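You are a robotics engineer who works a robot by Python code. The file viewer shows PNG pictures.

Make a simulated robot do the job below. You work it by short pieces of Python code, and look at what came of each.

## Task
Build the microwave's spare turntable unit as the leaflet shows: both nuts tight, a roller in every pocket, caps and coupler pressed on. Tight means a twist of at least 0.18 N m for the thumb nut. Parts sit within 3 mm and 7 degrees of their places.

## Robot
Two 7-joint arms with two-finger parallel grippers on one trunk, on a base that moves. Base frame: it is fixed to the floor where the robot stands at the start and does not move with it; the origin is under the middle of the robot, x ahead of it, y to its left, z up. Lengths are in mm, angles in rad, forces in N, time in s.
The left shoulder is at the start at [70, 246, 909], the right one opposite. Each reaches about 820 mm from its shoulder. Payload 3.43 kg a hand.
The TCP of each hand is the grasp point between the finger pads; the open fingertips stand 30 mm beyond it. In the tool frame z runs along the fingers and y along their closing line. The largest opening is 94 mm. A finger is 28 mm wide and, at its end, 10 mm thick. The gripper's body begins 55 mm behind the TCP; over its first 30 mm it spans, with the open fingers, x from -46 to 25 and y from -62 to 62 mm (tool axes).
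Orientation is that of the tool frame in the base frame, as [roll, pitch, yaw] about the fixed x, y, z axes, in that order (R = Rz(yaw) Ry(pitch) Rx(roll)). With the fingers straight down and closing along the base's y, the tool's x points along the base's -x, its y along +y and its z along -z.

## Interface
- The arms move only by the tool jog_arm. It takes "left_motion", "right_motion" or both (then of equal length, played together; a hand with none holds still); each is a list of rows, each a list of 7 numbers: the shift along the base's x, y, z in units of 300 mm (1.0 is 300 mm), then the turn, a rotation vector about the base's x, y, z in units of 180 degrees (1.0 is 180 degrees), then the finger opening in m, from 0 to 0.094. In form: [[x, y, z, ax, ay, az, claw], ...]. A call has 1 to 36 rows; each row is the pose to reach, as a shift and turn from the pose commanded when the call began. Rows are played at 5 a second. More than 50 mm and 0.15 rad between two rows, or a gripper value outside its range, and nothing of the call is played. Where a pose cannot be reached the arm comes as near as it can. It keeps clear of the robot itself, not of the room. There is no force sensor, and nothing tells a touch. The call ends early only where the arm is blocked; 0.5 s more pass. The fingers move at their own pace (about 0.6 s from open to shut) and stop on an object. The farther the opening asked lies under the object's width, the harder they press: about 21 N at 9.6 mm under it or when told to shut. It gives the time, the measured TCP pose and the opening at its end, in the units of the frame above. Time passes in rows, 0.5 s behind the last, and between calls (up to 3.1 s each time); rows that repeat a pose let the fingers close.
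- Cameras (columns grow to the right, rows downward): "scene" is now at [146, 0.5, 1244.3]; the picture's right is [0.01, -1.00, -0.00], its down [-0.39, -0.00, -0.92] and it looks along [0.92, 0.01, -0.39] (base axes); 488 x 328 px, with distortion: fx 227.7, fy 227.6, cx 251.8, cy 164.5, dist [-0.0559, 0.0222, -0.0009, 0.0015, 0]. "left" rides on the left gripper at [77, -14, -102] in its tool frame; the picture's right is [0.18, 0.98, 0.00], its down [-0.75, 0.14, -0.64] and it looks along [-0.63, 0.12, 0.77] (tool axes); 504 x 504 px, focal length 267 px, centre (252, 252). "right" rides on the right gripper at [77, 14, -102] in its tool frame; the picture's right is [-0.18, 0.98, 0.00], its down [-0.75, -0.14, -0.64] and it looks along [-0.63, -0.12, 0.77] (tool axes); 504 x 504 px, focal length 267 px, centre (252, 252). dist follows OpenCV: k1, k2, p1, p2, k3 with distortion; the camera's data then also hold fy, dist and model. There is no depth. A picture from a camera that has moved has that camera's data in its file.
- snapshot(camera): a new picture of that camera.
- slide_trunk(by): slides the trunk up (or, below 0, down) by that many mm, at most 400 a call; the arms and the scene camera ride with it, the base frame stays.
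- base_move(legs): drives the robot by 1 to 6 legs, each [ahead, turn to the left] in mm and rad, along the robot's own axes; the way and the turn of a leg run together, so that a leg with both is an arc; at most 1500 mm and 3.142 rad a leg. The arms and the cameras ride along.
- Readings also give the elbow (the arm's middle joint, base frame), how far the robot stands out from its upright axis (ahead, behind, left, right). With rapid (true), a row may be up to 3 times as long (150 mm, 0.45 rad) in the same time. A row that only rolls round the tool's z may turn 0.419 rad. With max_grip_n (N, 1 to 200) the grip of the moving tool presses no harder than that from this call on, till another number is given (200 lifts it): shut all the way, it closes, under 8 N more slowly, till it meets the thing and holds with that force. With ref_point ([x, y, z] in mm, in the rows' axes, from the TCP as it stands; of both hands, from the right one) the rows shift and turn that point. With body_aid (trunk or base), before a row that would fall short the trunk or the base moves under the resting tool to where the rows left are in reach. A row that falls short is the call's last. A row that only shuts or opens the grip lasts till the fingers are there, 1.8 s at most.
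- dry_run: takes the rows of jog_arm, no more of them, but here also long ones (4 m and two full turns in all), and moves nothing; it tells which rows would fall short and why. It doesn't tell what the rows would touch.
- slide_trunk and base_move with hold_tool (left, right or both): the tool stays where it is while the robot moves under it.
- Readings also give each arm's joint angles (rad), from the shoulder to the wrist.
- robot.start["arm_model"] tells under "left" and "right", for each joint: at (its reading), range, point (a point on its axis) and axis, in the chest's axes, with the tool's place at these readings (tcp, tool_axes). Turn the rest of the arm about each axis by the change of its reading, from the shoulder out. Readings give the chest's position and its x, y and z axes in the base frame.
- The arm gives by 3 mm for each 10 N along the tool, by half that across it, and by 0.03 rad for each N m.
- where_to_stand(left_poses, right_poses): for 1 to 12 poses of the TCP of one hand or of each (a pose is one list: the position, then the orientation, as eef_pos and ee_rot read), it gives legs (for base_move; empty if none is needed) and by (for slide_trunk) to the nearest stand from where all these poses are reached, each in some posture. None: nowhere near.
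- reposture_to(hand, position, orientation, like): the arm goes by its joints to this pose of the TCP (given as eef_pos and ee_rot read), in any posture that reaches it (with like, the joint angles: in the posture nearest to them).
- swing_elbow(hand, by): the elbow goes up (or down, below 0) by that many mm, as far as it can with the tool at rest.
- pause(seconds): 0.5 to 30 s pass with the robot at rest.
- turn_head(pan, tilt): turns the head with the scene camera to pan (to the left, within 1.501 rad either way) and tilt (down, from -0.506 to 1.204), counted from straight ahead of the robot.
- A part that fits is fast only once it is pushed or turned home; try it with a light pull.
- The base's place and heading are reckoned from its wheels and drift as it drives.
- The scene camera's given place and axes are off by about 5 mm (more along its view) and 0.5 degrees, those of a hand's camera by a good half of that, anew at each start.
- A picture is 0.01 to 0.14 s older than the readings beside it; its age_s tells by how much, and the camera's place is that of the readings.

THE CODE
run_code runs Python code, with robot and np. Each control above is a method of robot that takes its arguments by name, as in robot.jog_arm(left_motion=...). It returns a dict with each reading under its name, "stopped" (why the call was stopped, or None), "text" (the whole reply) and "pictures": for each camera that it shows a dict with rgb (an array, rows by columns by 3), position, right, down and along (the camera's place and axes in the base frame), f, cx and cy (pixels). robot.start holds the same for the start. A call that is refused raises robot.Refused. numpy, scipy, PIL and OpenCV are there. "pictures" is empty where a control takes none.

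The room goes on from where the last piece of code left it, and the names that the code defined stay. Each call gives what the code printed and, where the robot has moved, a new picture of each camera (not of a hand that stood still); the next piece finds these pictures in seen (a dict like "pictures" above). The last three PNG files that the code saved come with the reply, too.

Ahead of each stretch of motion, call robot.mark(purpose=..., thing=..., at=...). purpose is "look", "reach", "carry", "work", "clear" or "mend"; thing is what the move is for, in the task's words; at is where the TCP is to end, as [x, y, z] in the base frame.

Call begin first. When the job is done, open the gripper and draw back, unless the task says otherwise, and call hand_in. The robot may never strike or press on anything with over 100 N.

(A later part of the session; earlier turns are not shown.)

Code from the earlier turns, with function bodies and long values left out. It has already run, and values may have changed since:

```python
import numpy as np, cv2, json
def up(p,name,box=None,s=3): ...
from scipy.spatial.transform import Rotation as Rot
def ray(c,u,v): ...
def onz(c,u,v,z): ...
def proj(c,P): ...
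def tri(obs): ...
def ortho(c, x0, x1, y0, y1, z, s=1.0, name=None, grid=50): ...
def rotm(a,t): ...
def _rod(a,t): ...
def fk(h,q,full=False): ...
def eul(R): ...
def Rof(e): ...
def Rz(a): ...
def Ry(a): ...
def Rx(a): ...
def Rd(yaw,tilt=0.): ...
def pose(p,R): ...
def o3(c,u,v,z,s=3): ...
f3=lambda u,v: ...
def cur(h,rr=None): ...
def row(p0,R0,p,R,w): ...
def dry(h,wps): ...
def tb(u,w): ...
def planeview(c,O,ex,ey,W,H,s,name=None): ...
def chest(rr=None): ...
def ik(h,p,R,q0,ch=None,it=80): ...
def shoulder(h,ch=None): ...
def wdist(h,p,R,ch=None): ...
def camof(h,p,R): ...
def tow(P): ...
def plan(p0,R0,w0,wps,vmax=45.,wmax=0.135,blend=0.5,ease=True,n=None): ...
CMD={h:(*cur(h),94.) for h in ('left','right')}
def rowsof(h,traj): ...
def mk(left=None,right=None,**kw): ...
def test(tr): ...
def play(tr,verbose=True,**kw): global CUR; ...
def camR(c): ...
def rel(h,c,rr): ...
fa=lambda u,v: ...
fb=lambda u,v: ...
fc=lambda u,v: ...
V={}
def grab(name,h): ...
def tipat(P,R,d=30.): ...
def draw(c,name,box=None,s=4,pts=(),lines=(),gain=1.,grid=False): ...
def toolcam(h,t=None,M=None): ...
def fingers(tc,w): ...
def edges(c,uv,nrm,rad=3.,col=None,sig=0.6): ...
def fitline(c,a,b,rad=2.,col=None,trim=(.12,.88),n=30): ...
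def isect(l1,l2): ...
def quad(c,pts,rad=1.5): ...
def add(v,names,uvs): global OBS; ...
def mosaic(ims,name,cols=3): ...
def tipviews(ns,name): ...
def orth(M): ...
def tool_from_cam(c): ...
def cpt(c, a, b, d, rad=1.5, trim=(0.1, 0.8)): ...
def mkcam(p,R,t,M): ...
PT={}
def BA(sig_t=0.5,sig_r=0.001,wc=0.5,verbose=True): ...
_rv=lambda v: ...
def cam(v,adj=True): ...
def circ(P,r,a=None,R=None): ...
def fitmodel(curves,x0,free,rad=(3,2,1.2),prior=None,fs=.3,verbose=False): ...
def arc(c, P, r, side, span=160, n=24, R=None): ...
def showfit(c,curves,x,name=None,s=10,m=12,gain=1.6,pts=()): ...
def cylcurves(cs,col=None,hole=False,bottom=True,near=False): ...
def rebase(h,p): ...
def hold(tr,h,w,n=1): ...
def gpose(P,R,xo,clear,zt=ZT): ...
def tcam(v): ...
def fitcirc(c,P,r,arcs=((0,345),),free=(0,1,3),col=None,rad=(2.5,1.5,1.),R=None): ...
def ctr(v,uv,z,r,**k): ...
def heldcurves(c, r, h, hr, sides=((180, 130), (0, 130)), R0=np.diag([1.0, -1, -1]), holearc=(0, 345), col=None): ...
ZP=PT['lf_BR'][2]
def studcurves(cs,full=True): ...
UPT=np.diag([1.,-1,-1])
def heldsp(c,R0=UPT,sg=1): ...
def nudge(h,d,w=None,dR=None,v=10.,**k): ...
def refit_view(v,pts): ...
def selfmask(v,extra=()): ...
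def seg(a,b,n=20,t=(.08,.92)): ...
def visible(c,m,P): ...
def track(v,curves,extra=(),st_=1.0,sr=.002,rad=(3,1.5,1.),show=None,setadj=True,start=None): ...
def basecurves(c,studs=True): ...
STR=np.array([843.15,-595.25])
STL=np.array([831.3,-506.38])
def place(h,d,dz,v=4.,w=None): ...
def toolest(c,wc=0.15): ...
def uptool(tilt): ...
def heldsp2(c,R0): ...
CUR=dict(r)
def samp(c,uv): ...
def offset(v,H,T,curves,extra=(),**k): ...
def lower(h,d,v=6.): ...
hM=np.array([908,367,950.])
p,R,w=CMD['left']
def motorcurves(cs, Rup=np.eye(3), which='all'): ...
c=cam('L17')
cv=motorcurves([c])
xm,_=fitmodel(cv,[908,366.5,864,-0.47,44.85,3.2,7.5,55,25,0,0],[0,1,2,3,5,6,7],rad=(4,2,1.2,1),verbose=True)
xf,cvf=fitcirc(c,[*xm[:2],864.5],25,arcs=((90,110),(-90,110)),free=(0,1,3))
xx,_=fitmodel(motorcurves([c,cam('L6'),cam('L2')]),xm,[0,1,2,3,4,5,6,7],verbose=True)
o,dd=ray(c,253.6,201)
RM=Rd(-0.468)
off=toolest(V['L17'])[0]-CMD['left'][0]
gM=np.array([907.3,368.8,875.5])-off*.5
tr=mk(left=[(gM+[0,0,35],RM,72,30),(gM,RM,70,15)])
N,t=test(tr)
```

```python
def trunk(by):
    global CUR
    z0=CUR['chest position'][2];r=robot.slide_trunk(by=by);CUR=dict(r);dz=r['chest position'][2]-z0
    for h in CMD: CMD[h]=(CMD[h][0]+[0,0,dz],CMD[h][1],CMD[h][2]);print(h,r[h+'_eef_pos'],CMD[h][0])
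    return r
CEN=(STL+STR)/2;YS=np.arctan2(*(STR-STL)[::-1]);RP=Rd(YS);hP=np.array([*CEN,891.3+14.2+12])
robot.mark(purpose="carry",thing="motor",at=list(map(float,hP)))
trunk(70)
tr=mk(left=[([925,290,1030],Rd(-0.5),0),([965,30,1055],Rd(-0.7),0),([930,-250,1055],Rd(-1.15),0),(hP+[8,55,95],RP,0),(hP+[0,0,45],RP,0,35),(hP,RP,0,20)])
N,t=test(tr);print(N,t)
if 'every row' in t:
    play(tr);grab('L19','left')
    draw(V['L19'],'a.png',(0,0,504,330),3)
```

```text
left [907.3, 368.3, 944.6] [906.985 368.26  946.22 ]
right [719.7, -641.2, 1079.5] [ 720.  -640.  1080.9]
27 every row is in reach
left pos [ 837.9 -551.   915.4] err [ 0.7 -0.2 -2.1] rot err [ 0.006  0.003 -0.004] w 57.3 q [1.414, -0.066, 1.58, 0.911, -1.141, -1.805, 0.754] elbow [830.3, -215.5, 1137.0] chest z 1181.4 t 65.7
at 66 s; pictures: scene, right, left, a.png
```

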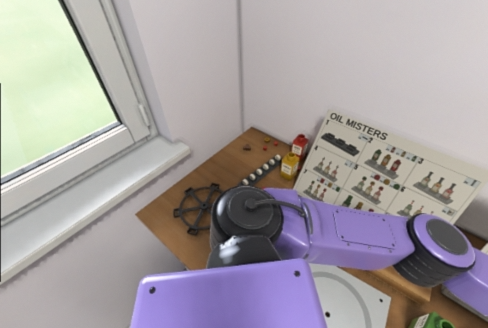

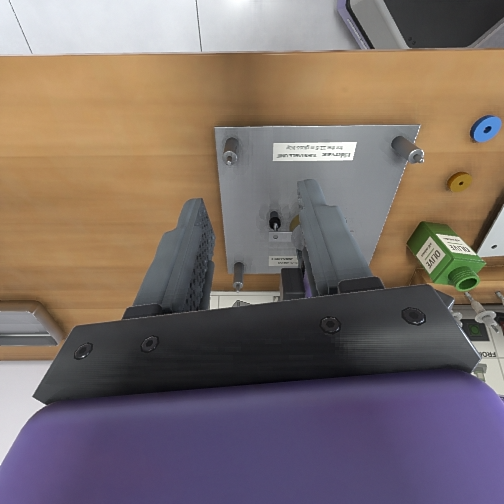

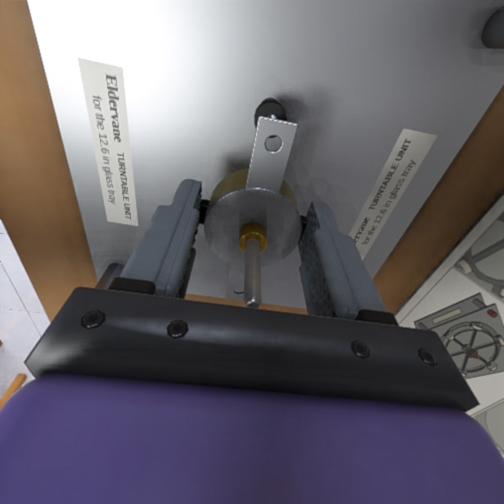

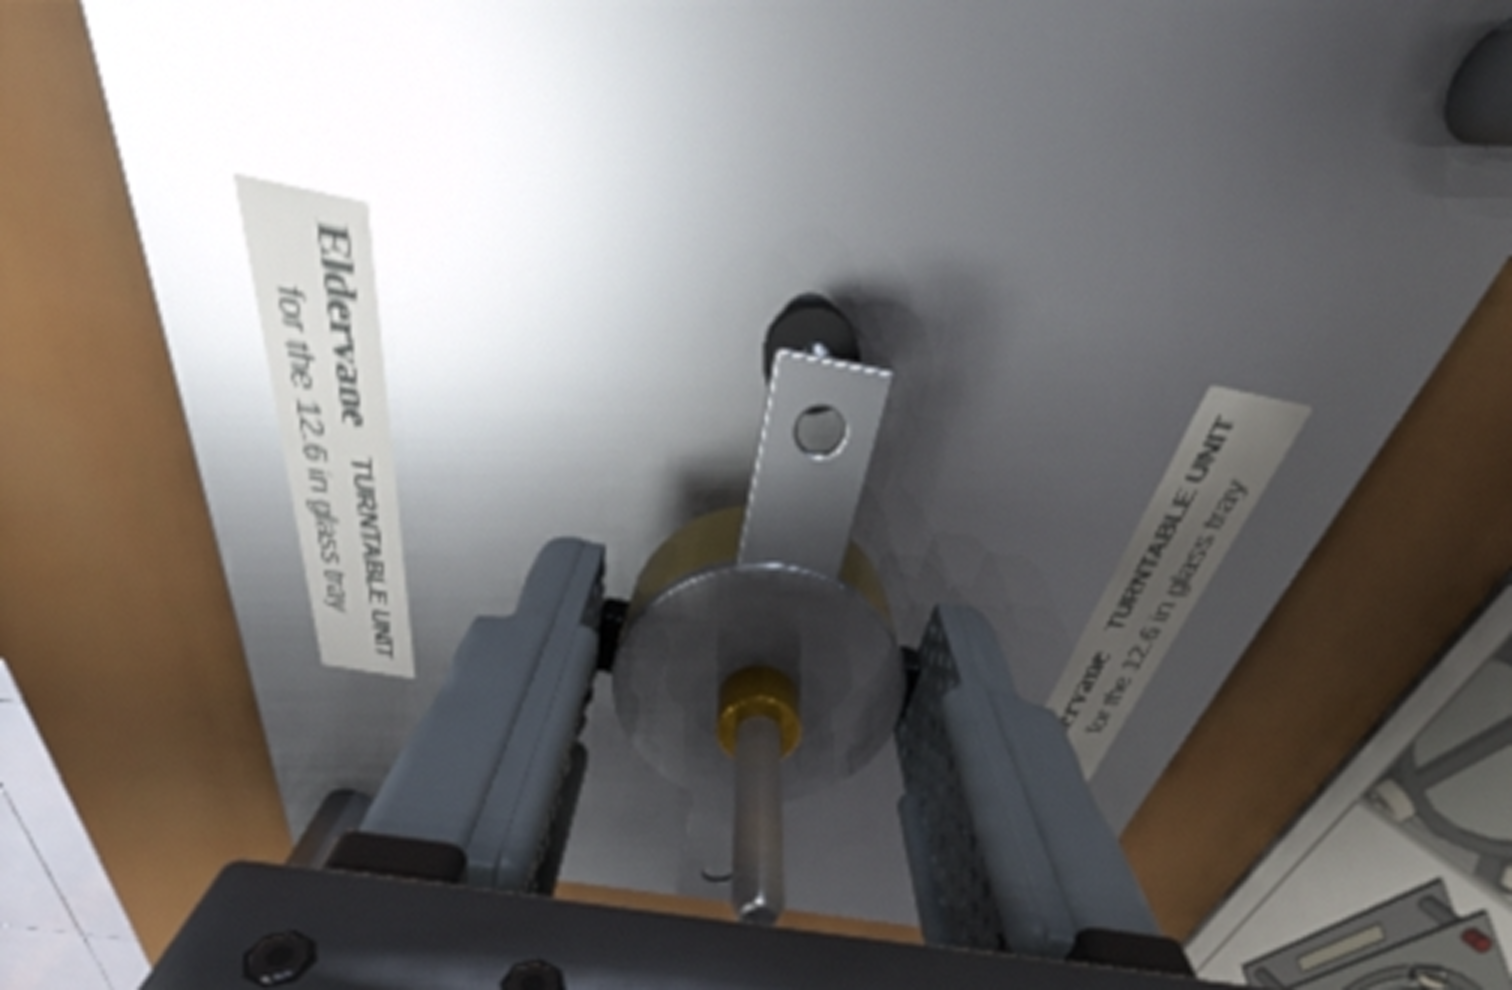

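```python
tl=tcam('L18')
def earcurves(c):
    def f(x):
        R=UPT@Rz(x[3])@Ry(x[6]);P=x[:3];o=[]
        for s in (1,-1):
            Q=P+s*44.83*R[:,0]
            o+=[(c,arc(c,Q,x[4],0,150,14,R),None,1),(c,arc(c,Q-x[5]*R[:,2],x[4],180,130,14,R),None,1)]
        o+=[(c,arc(c,P+x[8]*R[:,2],x[7],0,170,30,R),None,.5),(c,arc(c,P+x[8]*R[:,2],x[7],130,40,8,R),None,.5),(c,arc(c,P+x[8]*R[:,2],x[7],-130,40,8,R),None,.5)]
        return o
    return f
cve=earcurves(tl)
he,_=fitmodel(cve,[0,-.27,12.1,0,3.3,2,0,24.6,1],[0,1,2,3,4,5,7,8],rad=(1.5,1,1),verbose=True);print(he)
ims=[draw(tl,None,(258,128,290,160),14,lines=[proj(tl,P) for _,P,_,_ in cve(he)]),draw(tl,None,(224,274,256,306),14,lines=[proj(tl,P) for _,P,_,_ in cve(he)])]
MOT=[np.array([[x,y,z] for x in (-56,56) for y in (-9,9) for z in (10,15)],float),np.vstack([circ([0,0,10],30),circ([0,0,35],30)])]
def motor_off(v):
    p,R,x,n=track(v,basecurves(cam(v),False),MOT,st_=2,sr=.004,rad=(4,2,1.2,1),show='b.png')
    Rm=UPT@Rz(he[3]);hs=[p+R@(he[:3]+s*44.83*Rm[:,0]-2*Rm[:,2]) for s in (1,-1)]
    dA=np.array([*STL,891.3])-hs[0];dB=np.array([*STR,891.3])-hs[1]
    dy=YS-np.arctan2(*(hs[1]-hs[0])[1::-1]);print(v,x.round(2),n,'adj-cmd',p-V[v]['cmd'][0],'dA',dA,'dB',dB,'dyaw',round(dy,4),'tilt',Rot.from_matrix(R@RP.T).as_rotvec())
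    return (dA+dB)/2,dy,R
d,dy,Rn=motor_off('L19')
grab('R12','right');track('R12',basecurves(cam('R12'),False));c=cam('R12');p,R=V['L19']['adj'];Q=p+R@(he[:3]-44.83*(UPT@Rz(he[3]))[:,0]);m=proj(c,Q)
ims.append(draw(c,None,(m[0]-16,m[1]-22,m[0]+16,m[1]+10),14,lines=[proj(c,circ(Q,3.3)),proj(c,circ([*STR,891.3],1.5))]))
mosaic(ims,'a.png',3)
```

```text
rms 0.217 med 0.072
[-0.37  -0.085 11.962  0.     3.562  2.429  0.    24.882 -0.182]
rms 0.234 med 0.098
L19 [-0.5  -0.64  0.33 -0.59 -0.94  4.16] 116 adj-cmd [-0.039 -0.968 -1.906] dA [  0.137   1.283 -10.556] dB [  0.046   1.273 -10.105] dyaw -0.001 tilt [0.005 0.001 0.001]
at 66 s; pictures: b.png, a.png
```

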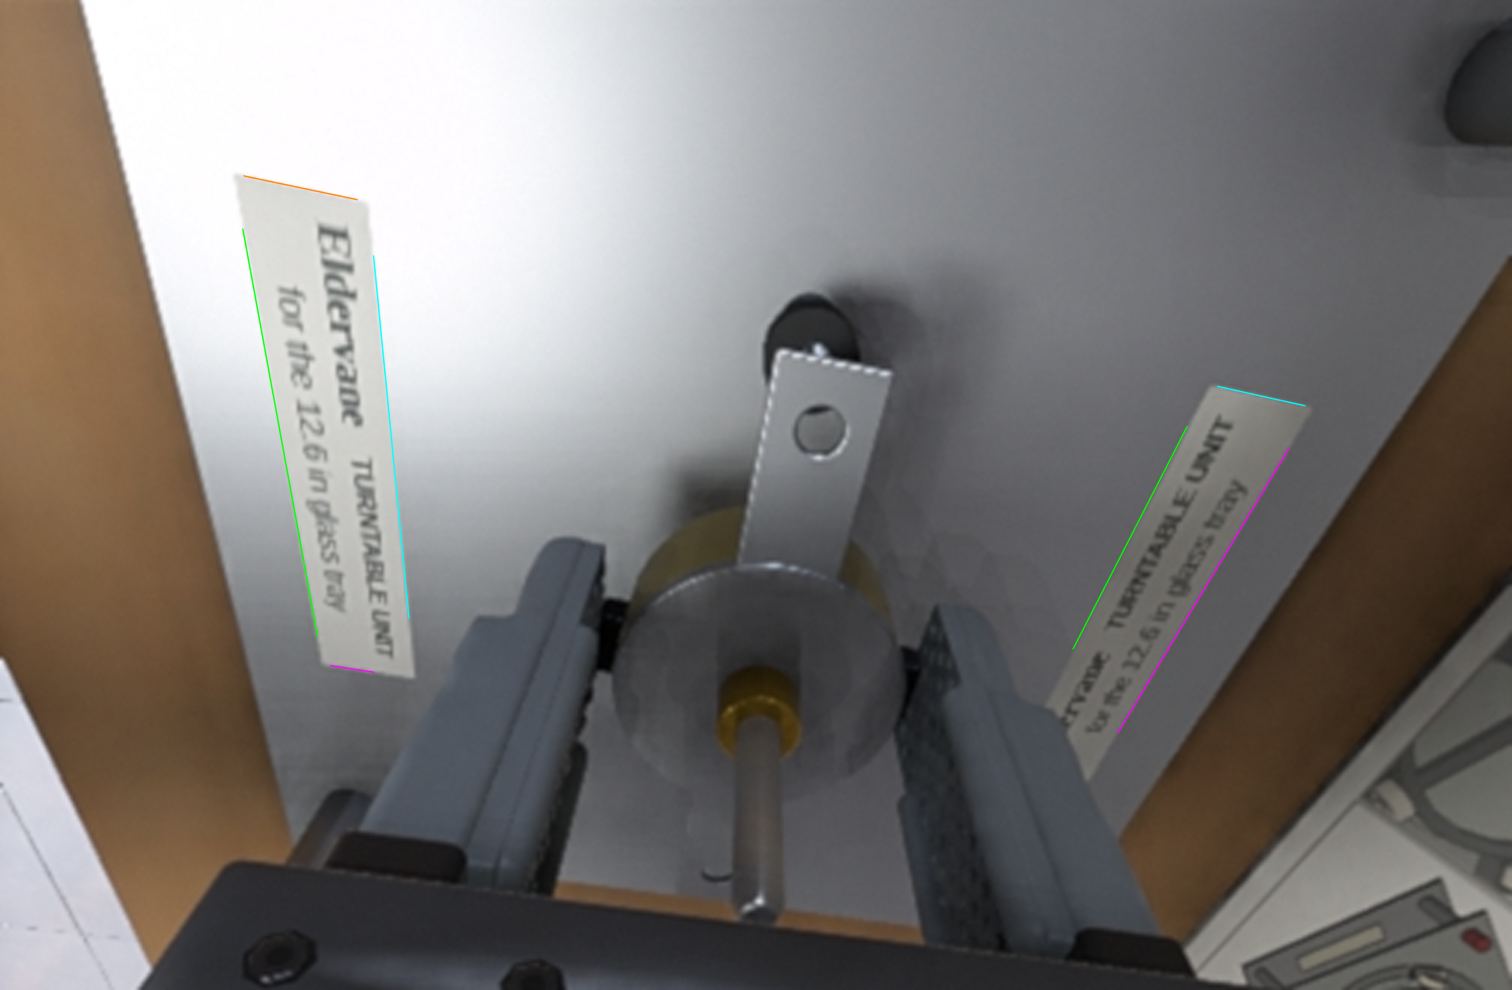

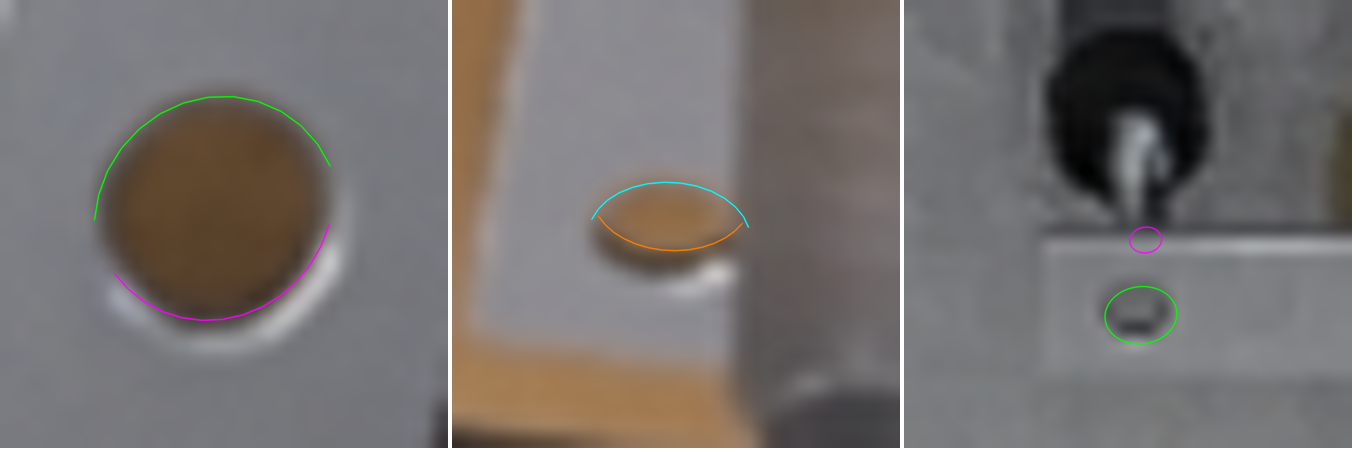

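```python
p,R,w=CMD['left'];R2_=Rx(-0.003)@R;dd=np.array([d[0],d[1]+.1,0])
play(mk(left=[(p+dd+[0,0,-5],R2_,0,6),(p+dd+[0,0,-17],R2_,0,4)],blend=0));grab('L20','left')
d,dy,Rn=motor_off('L20')
```

```text
left pos [ 838.4 -550.1  900.5] err [ 1.1 -0.7  0. ] rot err [ 0.009  0.001 -0.004] w 57.3 q [1.389, -0.068, 1.581, 0.904, -1.171, -1.787, 0.742] elbow [826.1, -217.6, 1124.8] chest z 1176.4 t 67.1
rms 0.3 med 0.097
L20 [-0.78 -0.8  -0.8  -0.76 -0.43  2.98] 115 adj-cmd [ 0.138 -1.445 -0.869] dA [-0.153  0.382  5.415] dB [-0.202  0.377  5.849] dyaw -0.0006 tilt [0.005 0.001 0.   ]
at 67 s; pictures: scene, left, b.png
```

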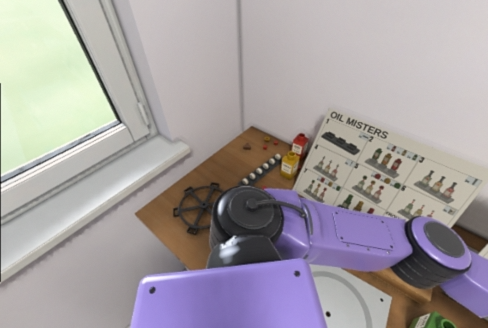

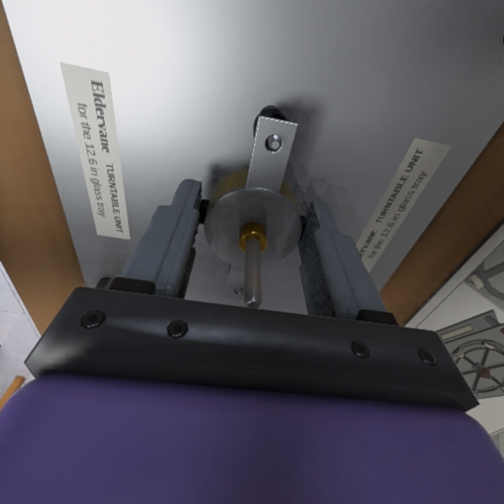

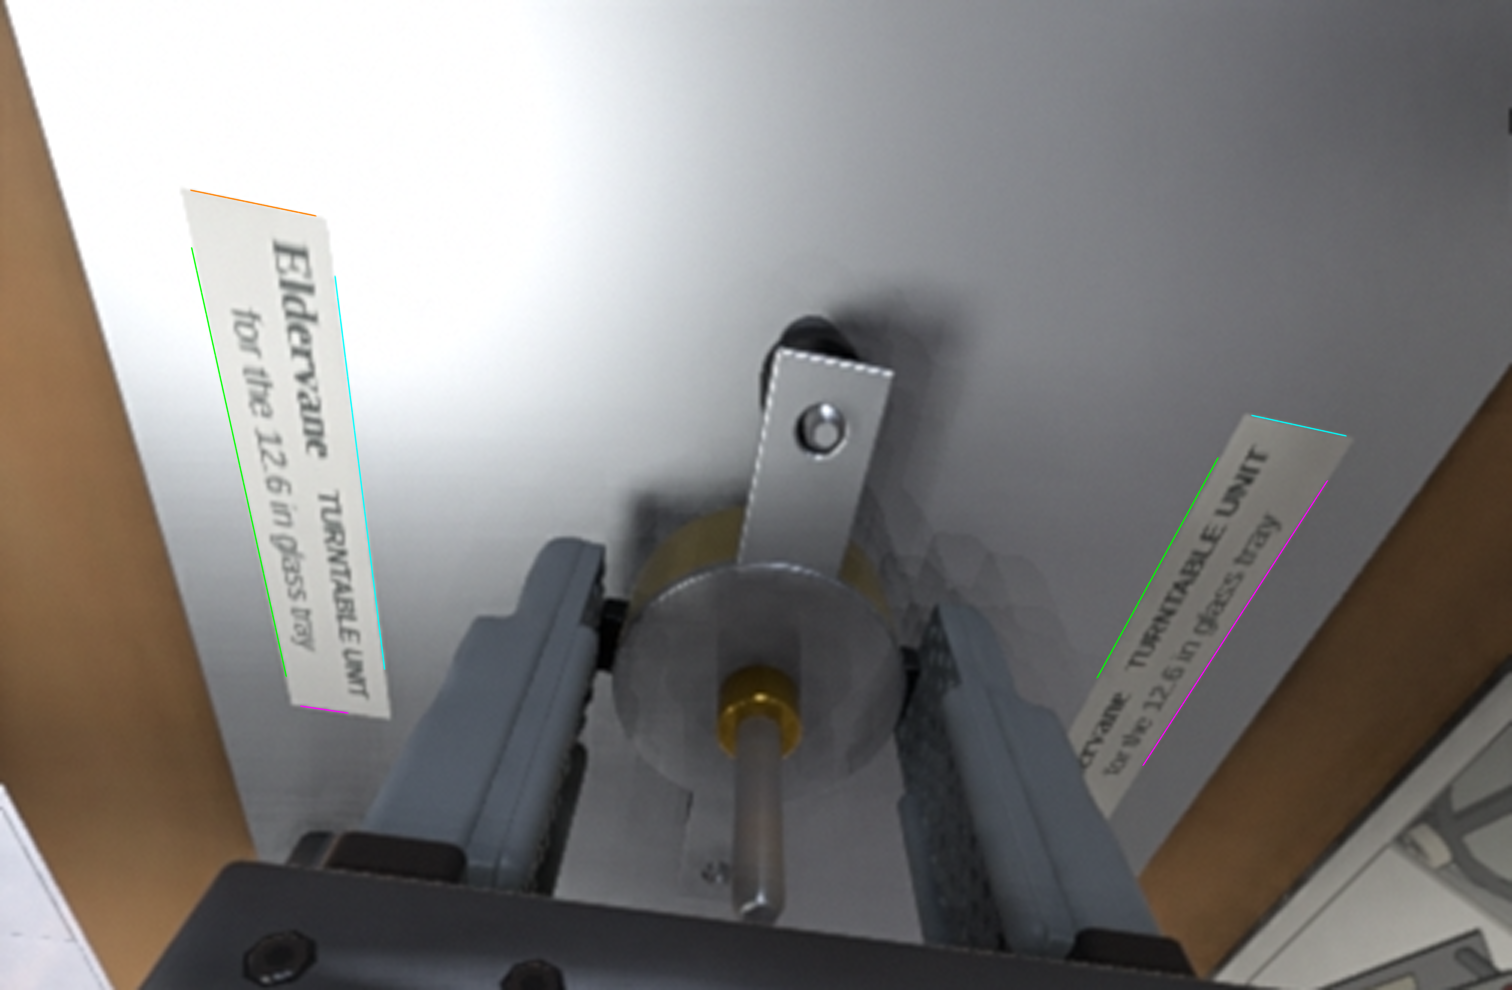

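```python
p,R,w=CMD['left'];pe=p+[-0.1,0.4,-11.6]
tr=mk(left=[(pe,R,0,5)]);hold(tr,'left',0);hold(tr,'left',72);play(tr);grab('L21','left')
p,R,x,n=track('L21',basecurves(cam('L21'),False),MOT,st_=2,sr=.004,rad=(4,2,1.2,1));print(p)
l1=cam('L1');r1=cam('R1')
for z in (920,930): print(z,[onz(l1,*fa(*q),z).round() for q in ((779,265),(875,213),(928,355),(825,403))])
print(onz(l1,*fa(857,320),947))
print('bottom',onz(r1,*fb(720,298),840.5),onz(r1,*fb(822,216),840.5))
draw(V['R12'],'a.png',(390,100,504,310),6,grid=True);draw(V['L21'],'b.png',(190,90,320,320),5);
```

```text
left pos [ 839.6 -548.9  888.3] err [ 2.4  0.1 -0.6] rot err [-0.002  0.001 -0.001] w 72.2 q [1.375, -0.056, 1.567, 0.916, -1.194, -1.745, 0.726] elbow [825.4, -211.6, 1120.7] chest z 1176.4 t 68.8
[ 838.482 -549.286  888.65 ]
920 [array([ 828., -369.,  920.]), array([ 830., -331.,  920.]), array([ 880., -330.,  920.]), array([ 877., -373.,  920.])]
930 [array([ 828., -369.,  930.]), array([ 829., -332.,  930.]), array([ 878., -330.,  930.]), array([ 876., -372.,  930.])]
[ 853.56  -350.139  947.   ]
bottom [ 833.732 -372.4    840.5  ] [ 835.136 -329.506  840.5  ]
at 69 s; pictures: scene, left, a.png, b.png
```

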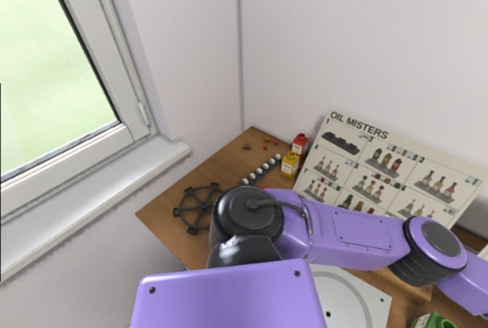

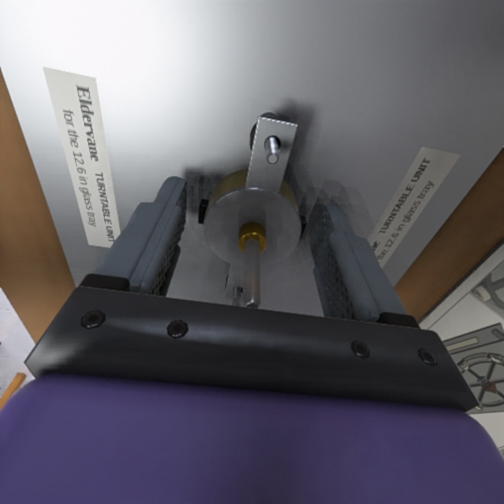

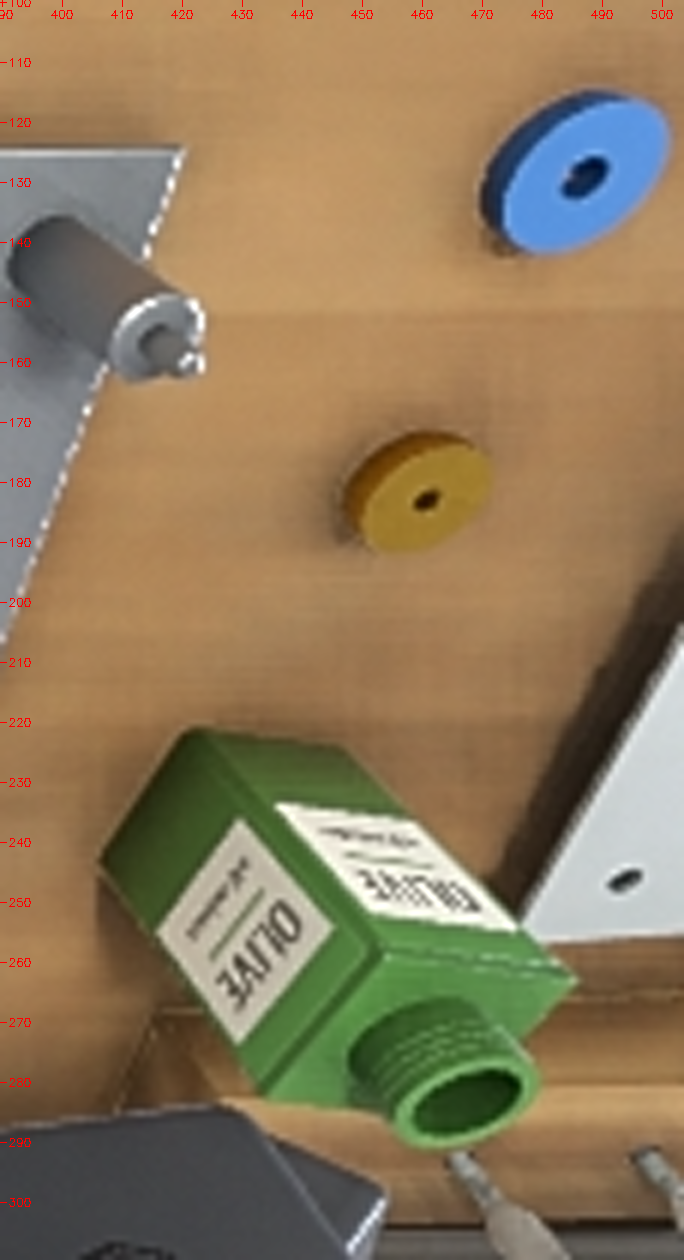

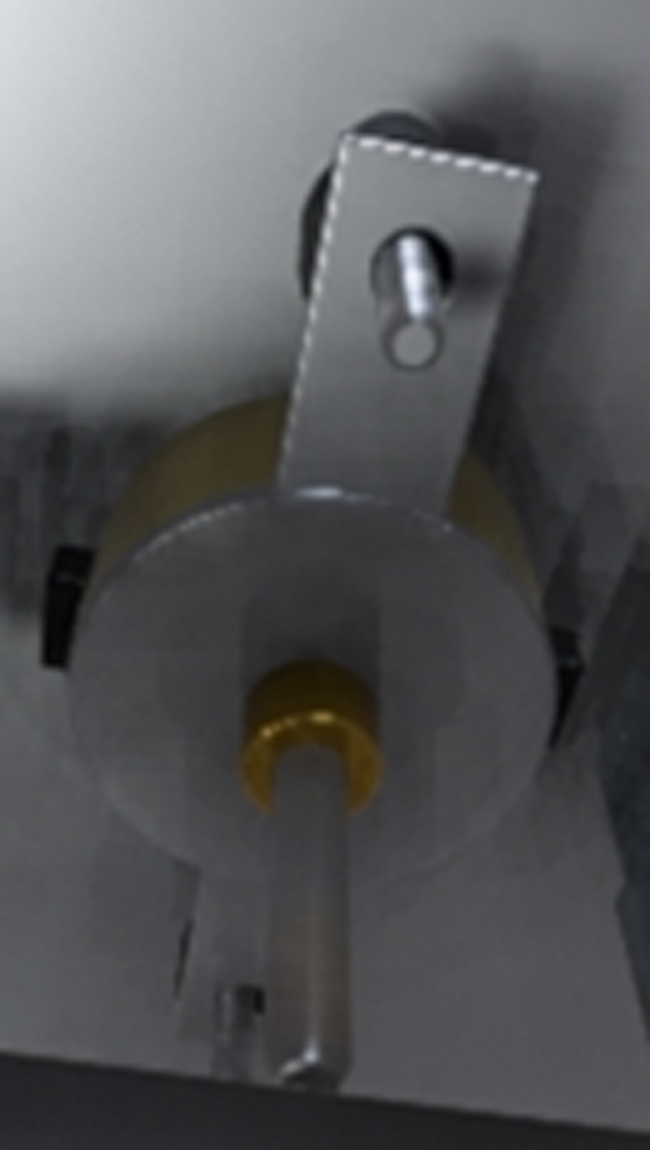

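```python
def delay(tr,h,k,**kw):
    """make hand h start k rows late (its plan is given at its own pace)"""
    tr[h]=[CMD[h]]*k+tr[h];N=max(len(t) for t in tr.values())
    for g in tr: tr[g]+=[tr[g][-1]]*(N-len(tr[g]))
    return tr
NA=PT['nutA'].copy();NB=PT['nutB'].copy()
RN=Rd(0.2,0.22);gN=gpose(NB,RN,3,1.0);RA0=Rd(0.0)
p,R,w=CMD['left']
trl=mk(left=[(p+[0,0,75],R,72,28),([900,-350,1050],Rd(-1.05),60),([960,-50,1060],Rd(-0.45),50),([985,230,1040],Rd(0.1,0.12),42),(gN+[-35,-15,85],RN,38),(gN+[0,0,22]-8*RN[:,2],RN,36,22)])
trr=mk(right=[([740,-450,1030],Rd(0.1),45),([NA[0]-3,NA[1]-5,965],RA0,42),([NA[0],NA[1],915],RA0,40,22)])
tr=delay({**trl,**trr},'right',len(trl['left'])-len(trr['right']))
N,t=test(tr);print(N,t,len(trr['right']),gN,wdist('left',gN,RN))
if 'every row' in t:
    robot.mark(purpose="reach",thing="thumb nuts",at=[float(NA[0]),float(NA[1]),872.])
    play(tr);grab('L22','left');grab('R13','right')
    mosaic([draw(V['R13'],None,(190,120,320,250),6,gain=1.2,grid=True),draw(V['L22'],None,(190,120,320,250),6,gain=1.2,grid=True)],'a.png',2)
```

```text
30 every row is in reach 12 [1103.446  373.506  873.832] 580.9637294110032
left pos [1101.3  374.2  902.8] err [-0.4  1.  -0.8] rot err [-0.003 -0.001 -0.   ] w 36.4 q [2.454, 2.046, 1.058, 1.012, -1.504, -1.689, 0.415] elbow [749.5, 242.9, 1080.5] chest z 1176.6 t 75.5
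right pos [ 764.6 -359.1  914.3] err [ 0.4  1.2 -0.7] rot err [-0.002  0.002 -0.   ] w 40.4 q [1.613, 0.213, 1.33, 1.785, -1.105, -1.595, 1.396] elbow [541.7, -601.6, 1181.3] chest z 1176.6 t 75.5
at 76 s; pictures: scene, right, left, a.png
```

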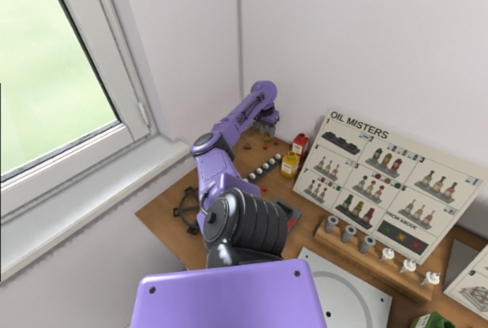

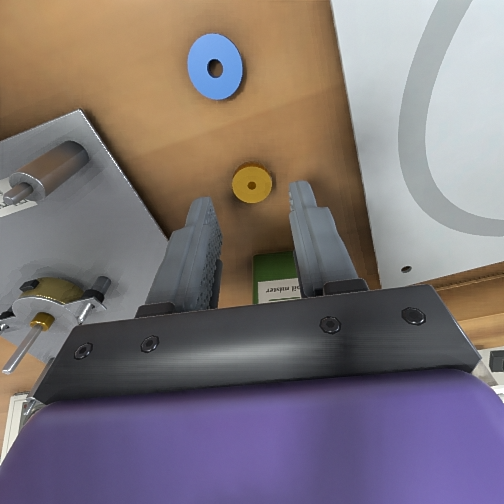

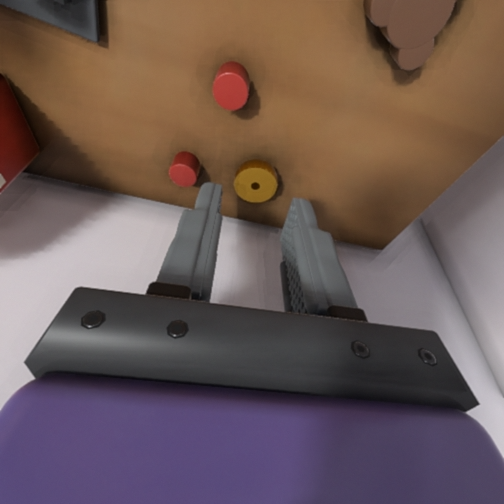

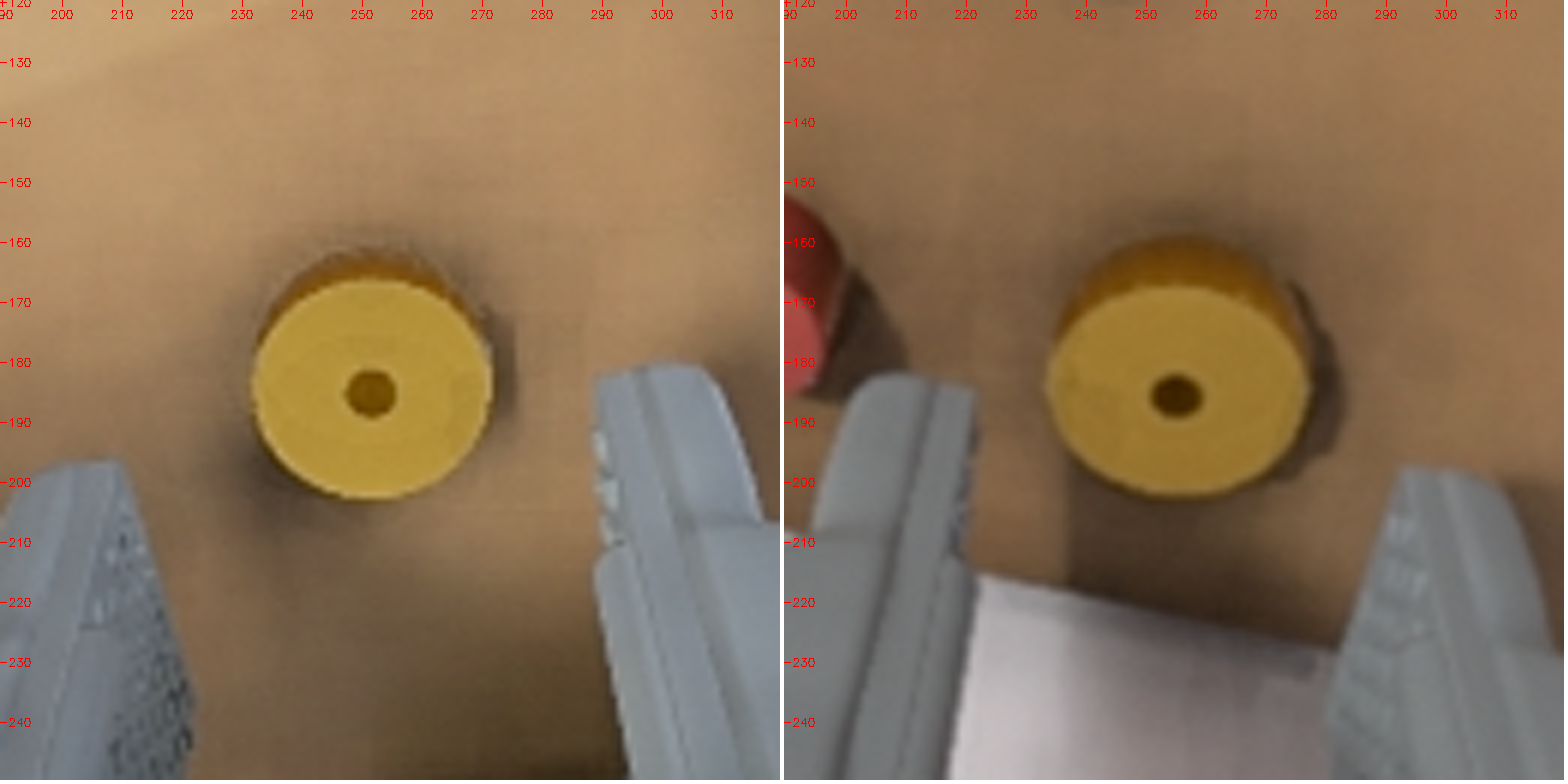

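```python
def topcurves(cs,hole=True,col=None):
    return lambda x:[(c,circ(x[:3],x[3],np.linspace(0,2*np.pi,50)),col,1) for c in cs]+([(c,circ(x[:3],x[4],np.linspace(0,2*np.pi,20)),None,.6) for c in cs] if hole else [])
def postcurves(c):
    return [(arc(c,np.array([*PT[n][:2],ZP]),9,0,140,14),None,1.) for n in ('pinFL',)]
for vs in (['R13'],['R13','R12'],['R13','R12','R1']):
    x,_=fitmodel(topcurves([cam(v) for v in vs]),[764.4,-360.4,850.7,13,2.6],[0,1,3,4]+([2] if len(vs)>1 else []),rad=(2.5,1.5,1),verbose=True);print(vs,x)
    if len(vs)==1:xA=x
for vs in (['L22'],['L22','L3','L4','L5'],['L3','L4','L5']):
    x,_=fitmodel(topcurves([cam(v,False) for v in vs]),[1107,374.3,850.6,13,2.6],[0,1,3,4]+([2] if len(vs)>1 else []),rad=(2.5,1.5,1),verbose=True);print(vs,x)
    if len(vs)==1:xB=x
for v,x in (('R13',xA),('L22',xB)):
    c=cam(v);y,_=fitmodel(lambda y:[(c,arc(c,np.array([x[0],x[1],y[0]]),x[3],0,110),None,1)],[842.5],[0],rad=(2.5,1.5,1));print(v,'lower edge',y)
c=cam('R13');xw,_=fitmodel(topcurves([c,cam('R12')]),[*onz(c,215.5,68.5,850),16,4],[0,1,2,3,4],rad=(3,1.5,1),verbose=True);print('washer',xw)
```

```text
rms 0.145 med 0.071
['R13'] [ 765.041 -360.072  850.7     13.068    2.824]
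rms 0.179 med 0.096
['R13', 'R12'] [ 764.624 -360.011  851.534   12.973    2.743]
rms 0.228 med 0.132
['R13', 'R12', 'R1'] [ 764.605 -360.034  851.481   12.965    2.714]
rms 0.118 med 0.05
['L22'] [1106.715  375.308  850.6     13.06     2.715]
rms 0.289 med 0.163
['L22', 'L3', 'L4', 'L5'] [1105.174  374.71   852.749   12.848    2.662]
rms 0.301 med 0.244
['L3', 'L4', 'L5'] [1105.714  374.61   852.288   12.903    2.676]
R13 lower edge [842.358]
L22 lower edge [842.033]
rms 0.242 med 0.103
washer [ 698.919 -367.463  847.29    14.121    4.105]
at 76 s; pictures: none, as the robot has not moved
```

```python
offR=toolest(V['R13'])[0]-CMD['right'][0];offL=toolest(V['L22'])[0]-CMD['left'][0];print(offR,offL)
gA=np.array([764.8,-360.05,873.5])-.5*offR;gN=gpose([1106.3,375.2],RN,3,1.2)-.5*offL
tr=mk(left=[(gN+[0,0,10],RN,35,15),(gN,RN,35,8)],right=[(gA+[0,0,12],RA0,38,20),(gA,RA0,37,8)])
for h in tr: tr[h]+=[tr[h][-1],(tr[h][-1][0],tr[h][-1][1],0)]
N,t=test(tr);print(N,t)
if 'every row' in t:
    play(tr);grab('L23','left');grab('R14','right')
    mosaic([draw(V['R14'],None,(200,170,310,260),7,gain=1.4,grid=True),draw(V['L23'],None,(200,170,310,260),7,gain=1.4,grid=True)],'a.png',2)
```

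```text
[ 0.586  1.102 -0.831] [-0.417  1.111 -0.907]
7 every row is in reach
left pos [1103.3  375.4  873.6] err [ 0.3  1.5 -0.9] rot err [-0.003  0.001  0.   ] w 24.5 q [2.485, 2.037, 0.953, 0.949, -1.508, -1.583, 0.356] elbow [750.7, 240.5, 1079.5] chest z 1176.6 t 77.5
right pos [ 764.7 -362.2  872.5] err [ 0.2 -1.6 -1.4] rot err [-0.002  0.004 -0.   ] w 24.2 q [1.553, 0.195, 1.269, 1.749, -1.199, -1.518, 1.363] elbow [549.5, -597.6, 1160.1] chest z 1176.6 t 77.5
at 78 s; pictures: scene, right, left, a.png
```

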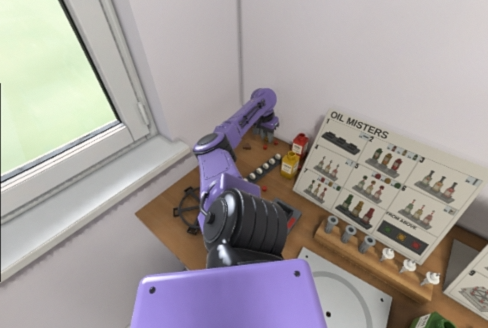

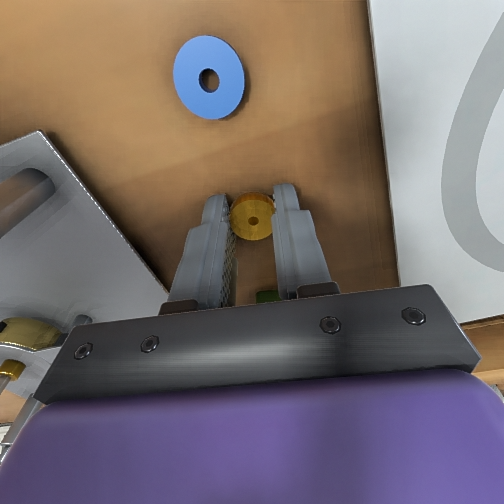

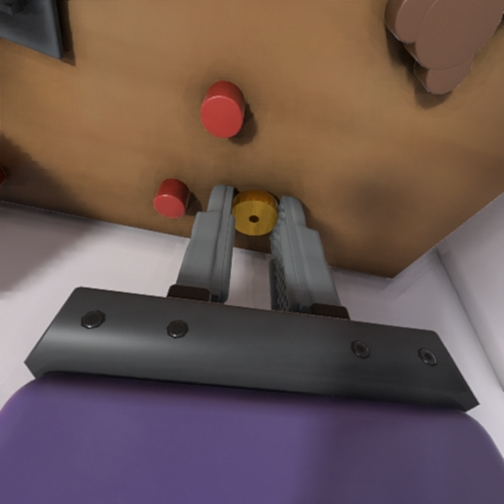

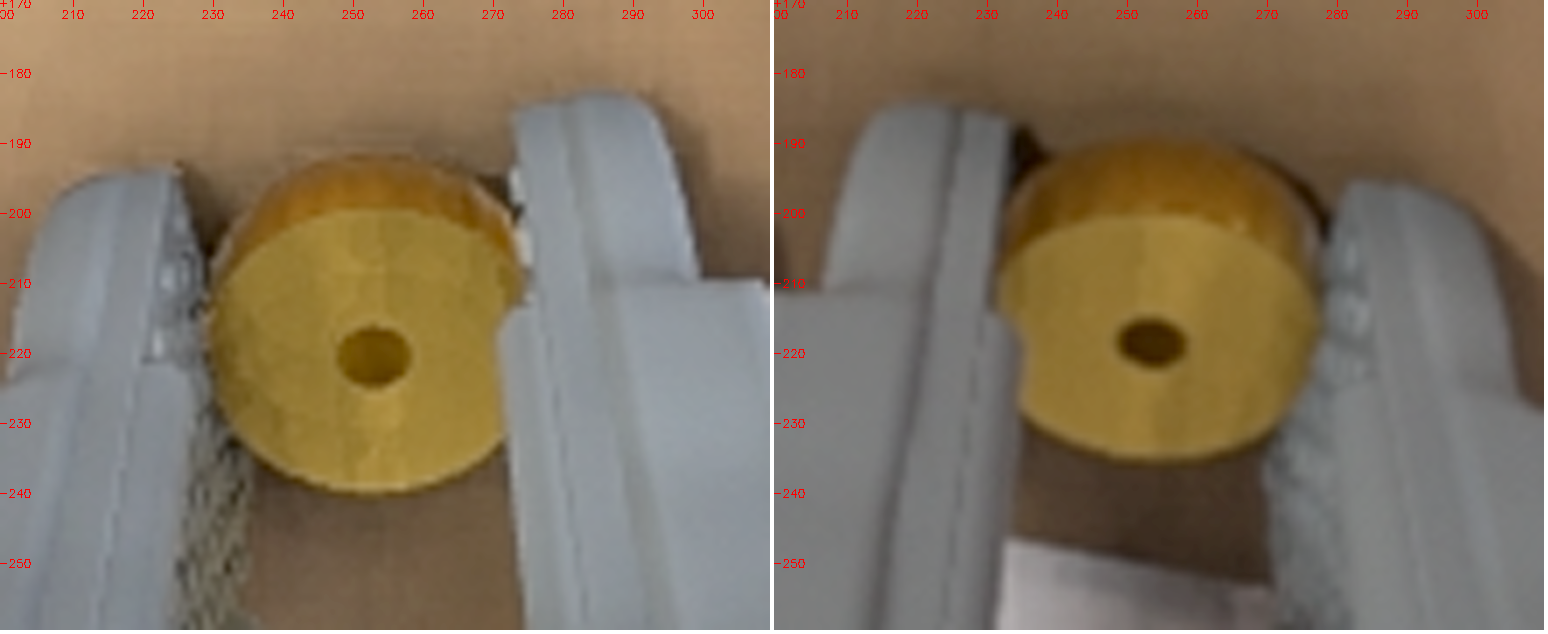

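```python
def heldnut(v,tilt,ztop=851.3,r=13.0,h=8.6,hr=2.75,uv=None,sg=1):
    tc=tcam(v);p,R=toolest(V[v]);U=uptool(tilt)
    P0=R.T@(onz(cam(v,False),*uv,ztop)-p)
    def f(x):
        Rm=Ry(x[3])@U;P=x[:3]
        return [(tc,arc(tc,P,r,180+sg*8,105,24,Rm),None,1),(tc,arc(tc,P,r,0,105,24,Rm),None,1),(tc,circ(P,x[4],np.linspace(0,2*np.pi,20),Rm),None,.6)]
    x,_=fitmodel(f,[*P0,0,hr],[0,1,2,4],rad=(2,1.2,1),verbose=True);x2,_=fitmodel(f,x,[0,1,2,3,4],rad=(1,1))
    print(v,'by height',P0,'by size',x,'with lean',x2);return P0,x
P0,x=heldnut('R14',0,uv=(253,220.5));NR=(P0+x[:3])/2
P0,x=heldnut('L23',.22,uv=(253.6,218.5),sg=-1);NL=(P0+x[:3])/2
print(NR,NL)
HNR=NR+[0,0,10.8];YN=3.5
hN=np.array([*STR,891.3+12])-Rd(YN)@HNR
p,R,w=CMD['right'];pl,Rl,_=CMD['left']
trr=mk(right=[(p+[-3,-3,60],R,0,30),([770,-400,985],Rd(0.6),0),([805,-510,990],Rd(2.0),0),(hN+[-3,-3,45],Rd(3.2),0),(hN+[0,0,18],Rd(YN),0),(hN,Rd(YN),0,15)],wmax=.145)
trl=mk(left=[(pl+[-10,-2,45],RN,0,25),([1030,330,1010],Rd(0.2,0.15),0),([975,200,1050],Rd(0.1,0.05),0)])
tr=delay({**trl,**trr},'left',0)
N,t=test(tr);print(N,t,hN)
if 'every row' in t:
    robot.mark(purpose="carry",thing="near thumb nut",at=list(map(float,hN)))
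    play(tr);grab('R15','right');grab('L24','left')
    draw(V['R15'],'a.png',(0,0,504,330),3)
```

```text
rms 0.128 med 0.073
R14 by height [-0.51 -0.03 21.23] by size [-0.611 -0.056 21.272  0.     2.836] with lean [ 0.072  0.075 20.187  0.017  2.827]
rms 0.115 med 0.061
L23 by height [ 1.148  0.187 22.579] by size [ 1.479  0.017 21.845  0.     2.727] with lean [ 1.811 -0.046 21.304  0.006  2.722]
[-0.56  -0.043 21.251] [ 1.314  0.102 22.212]
30 every row is in reach [ 843.69  -595.093  935.351]
left pos [ 973.   202.  1048.9] err [-2.   2.  -1.1] rot err [0.002 0.    0.002] w 24.5 q [1.878, 2.255, 1.625, 1.972, -0.763, -2.386, 1.344] elbow [658.2, 280.7, 1126.1] chest z 1174.0 t 84.1
right pos [ 844.7 -595.5  934. ] err [ 1.  -0.4 -1.4] rot err [-0.     0.003 -0.001] w 24.2 q [1.176, 0.302, 2.056, 1.21, -1.293, -2.18, -2.611] elbow [512.4, -607.1, 1079.0] chest z 1174.0 t 84.1
at 84 s; pictures: scene, right, left, a.png
```

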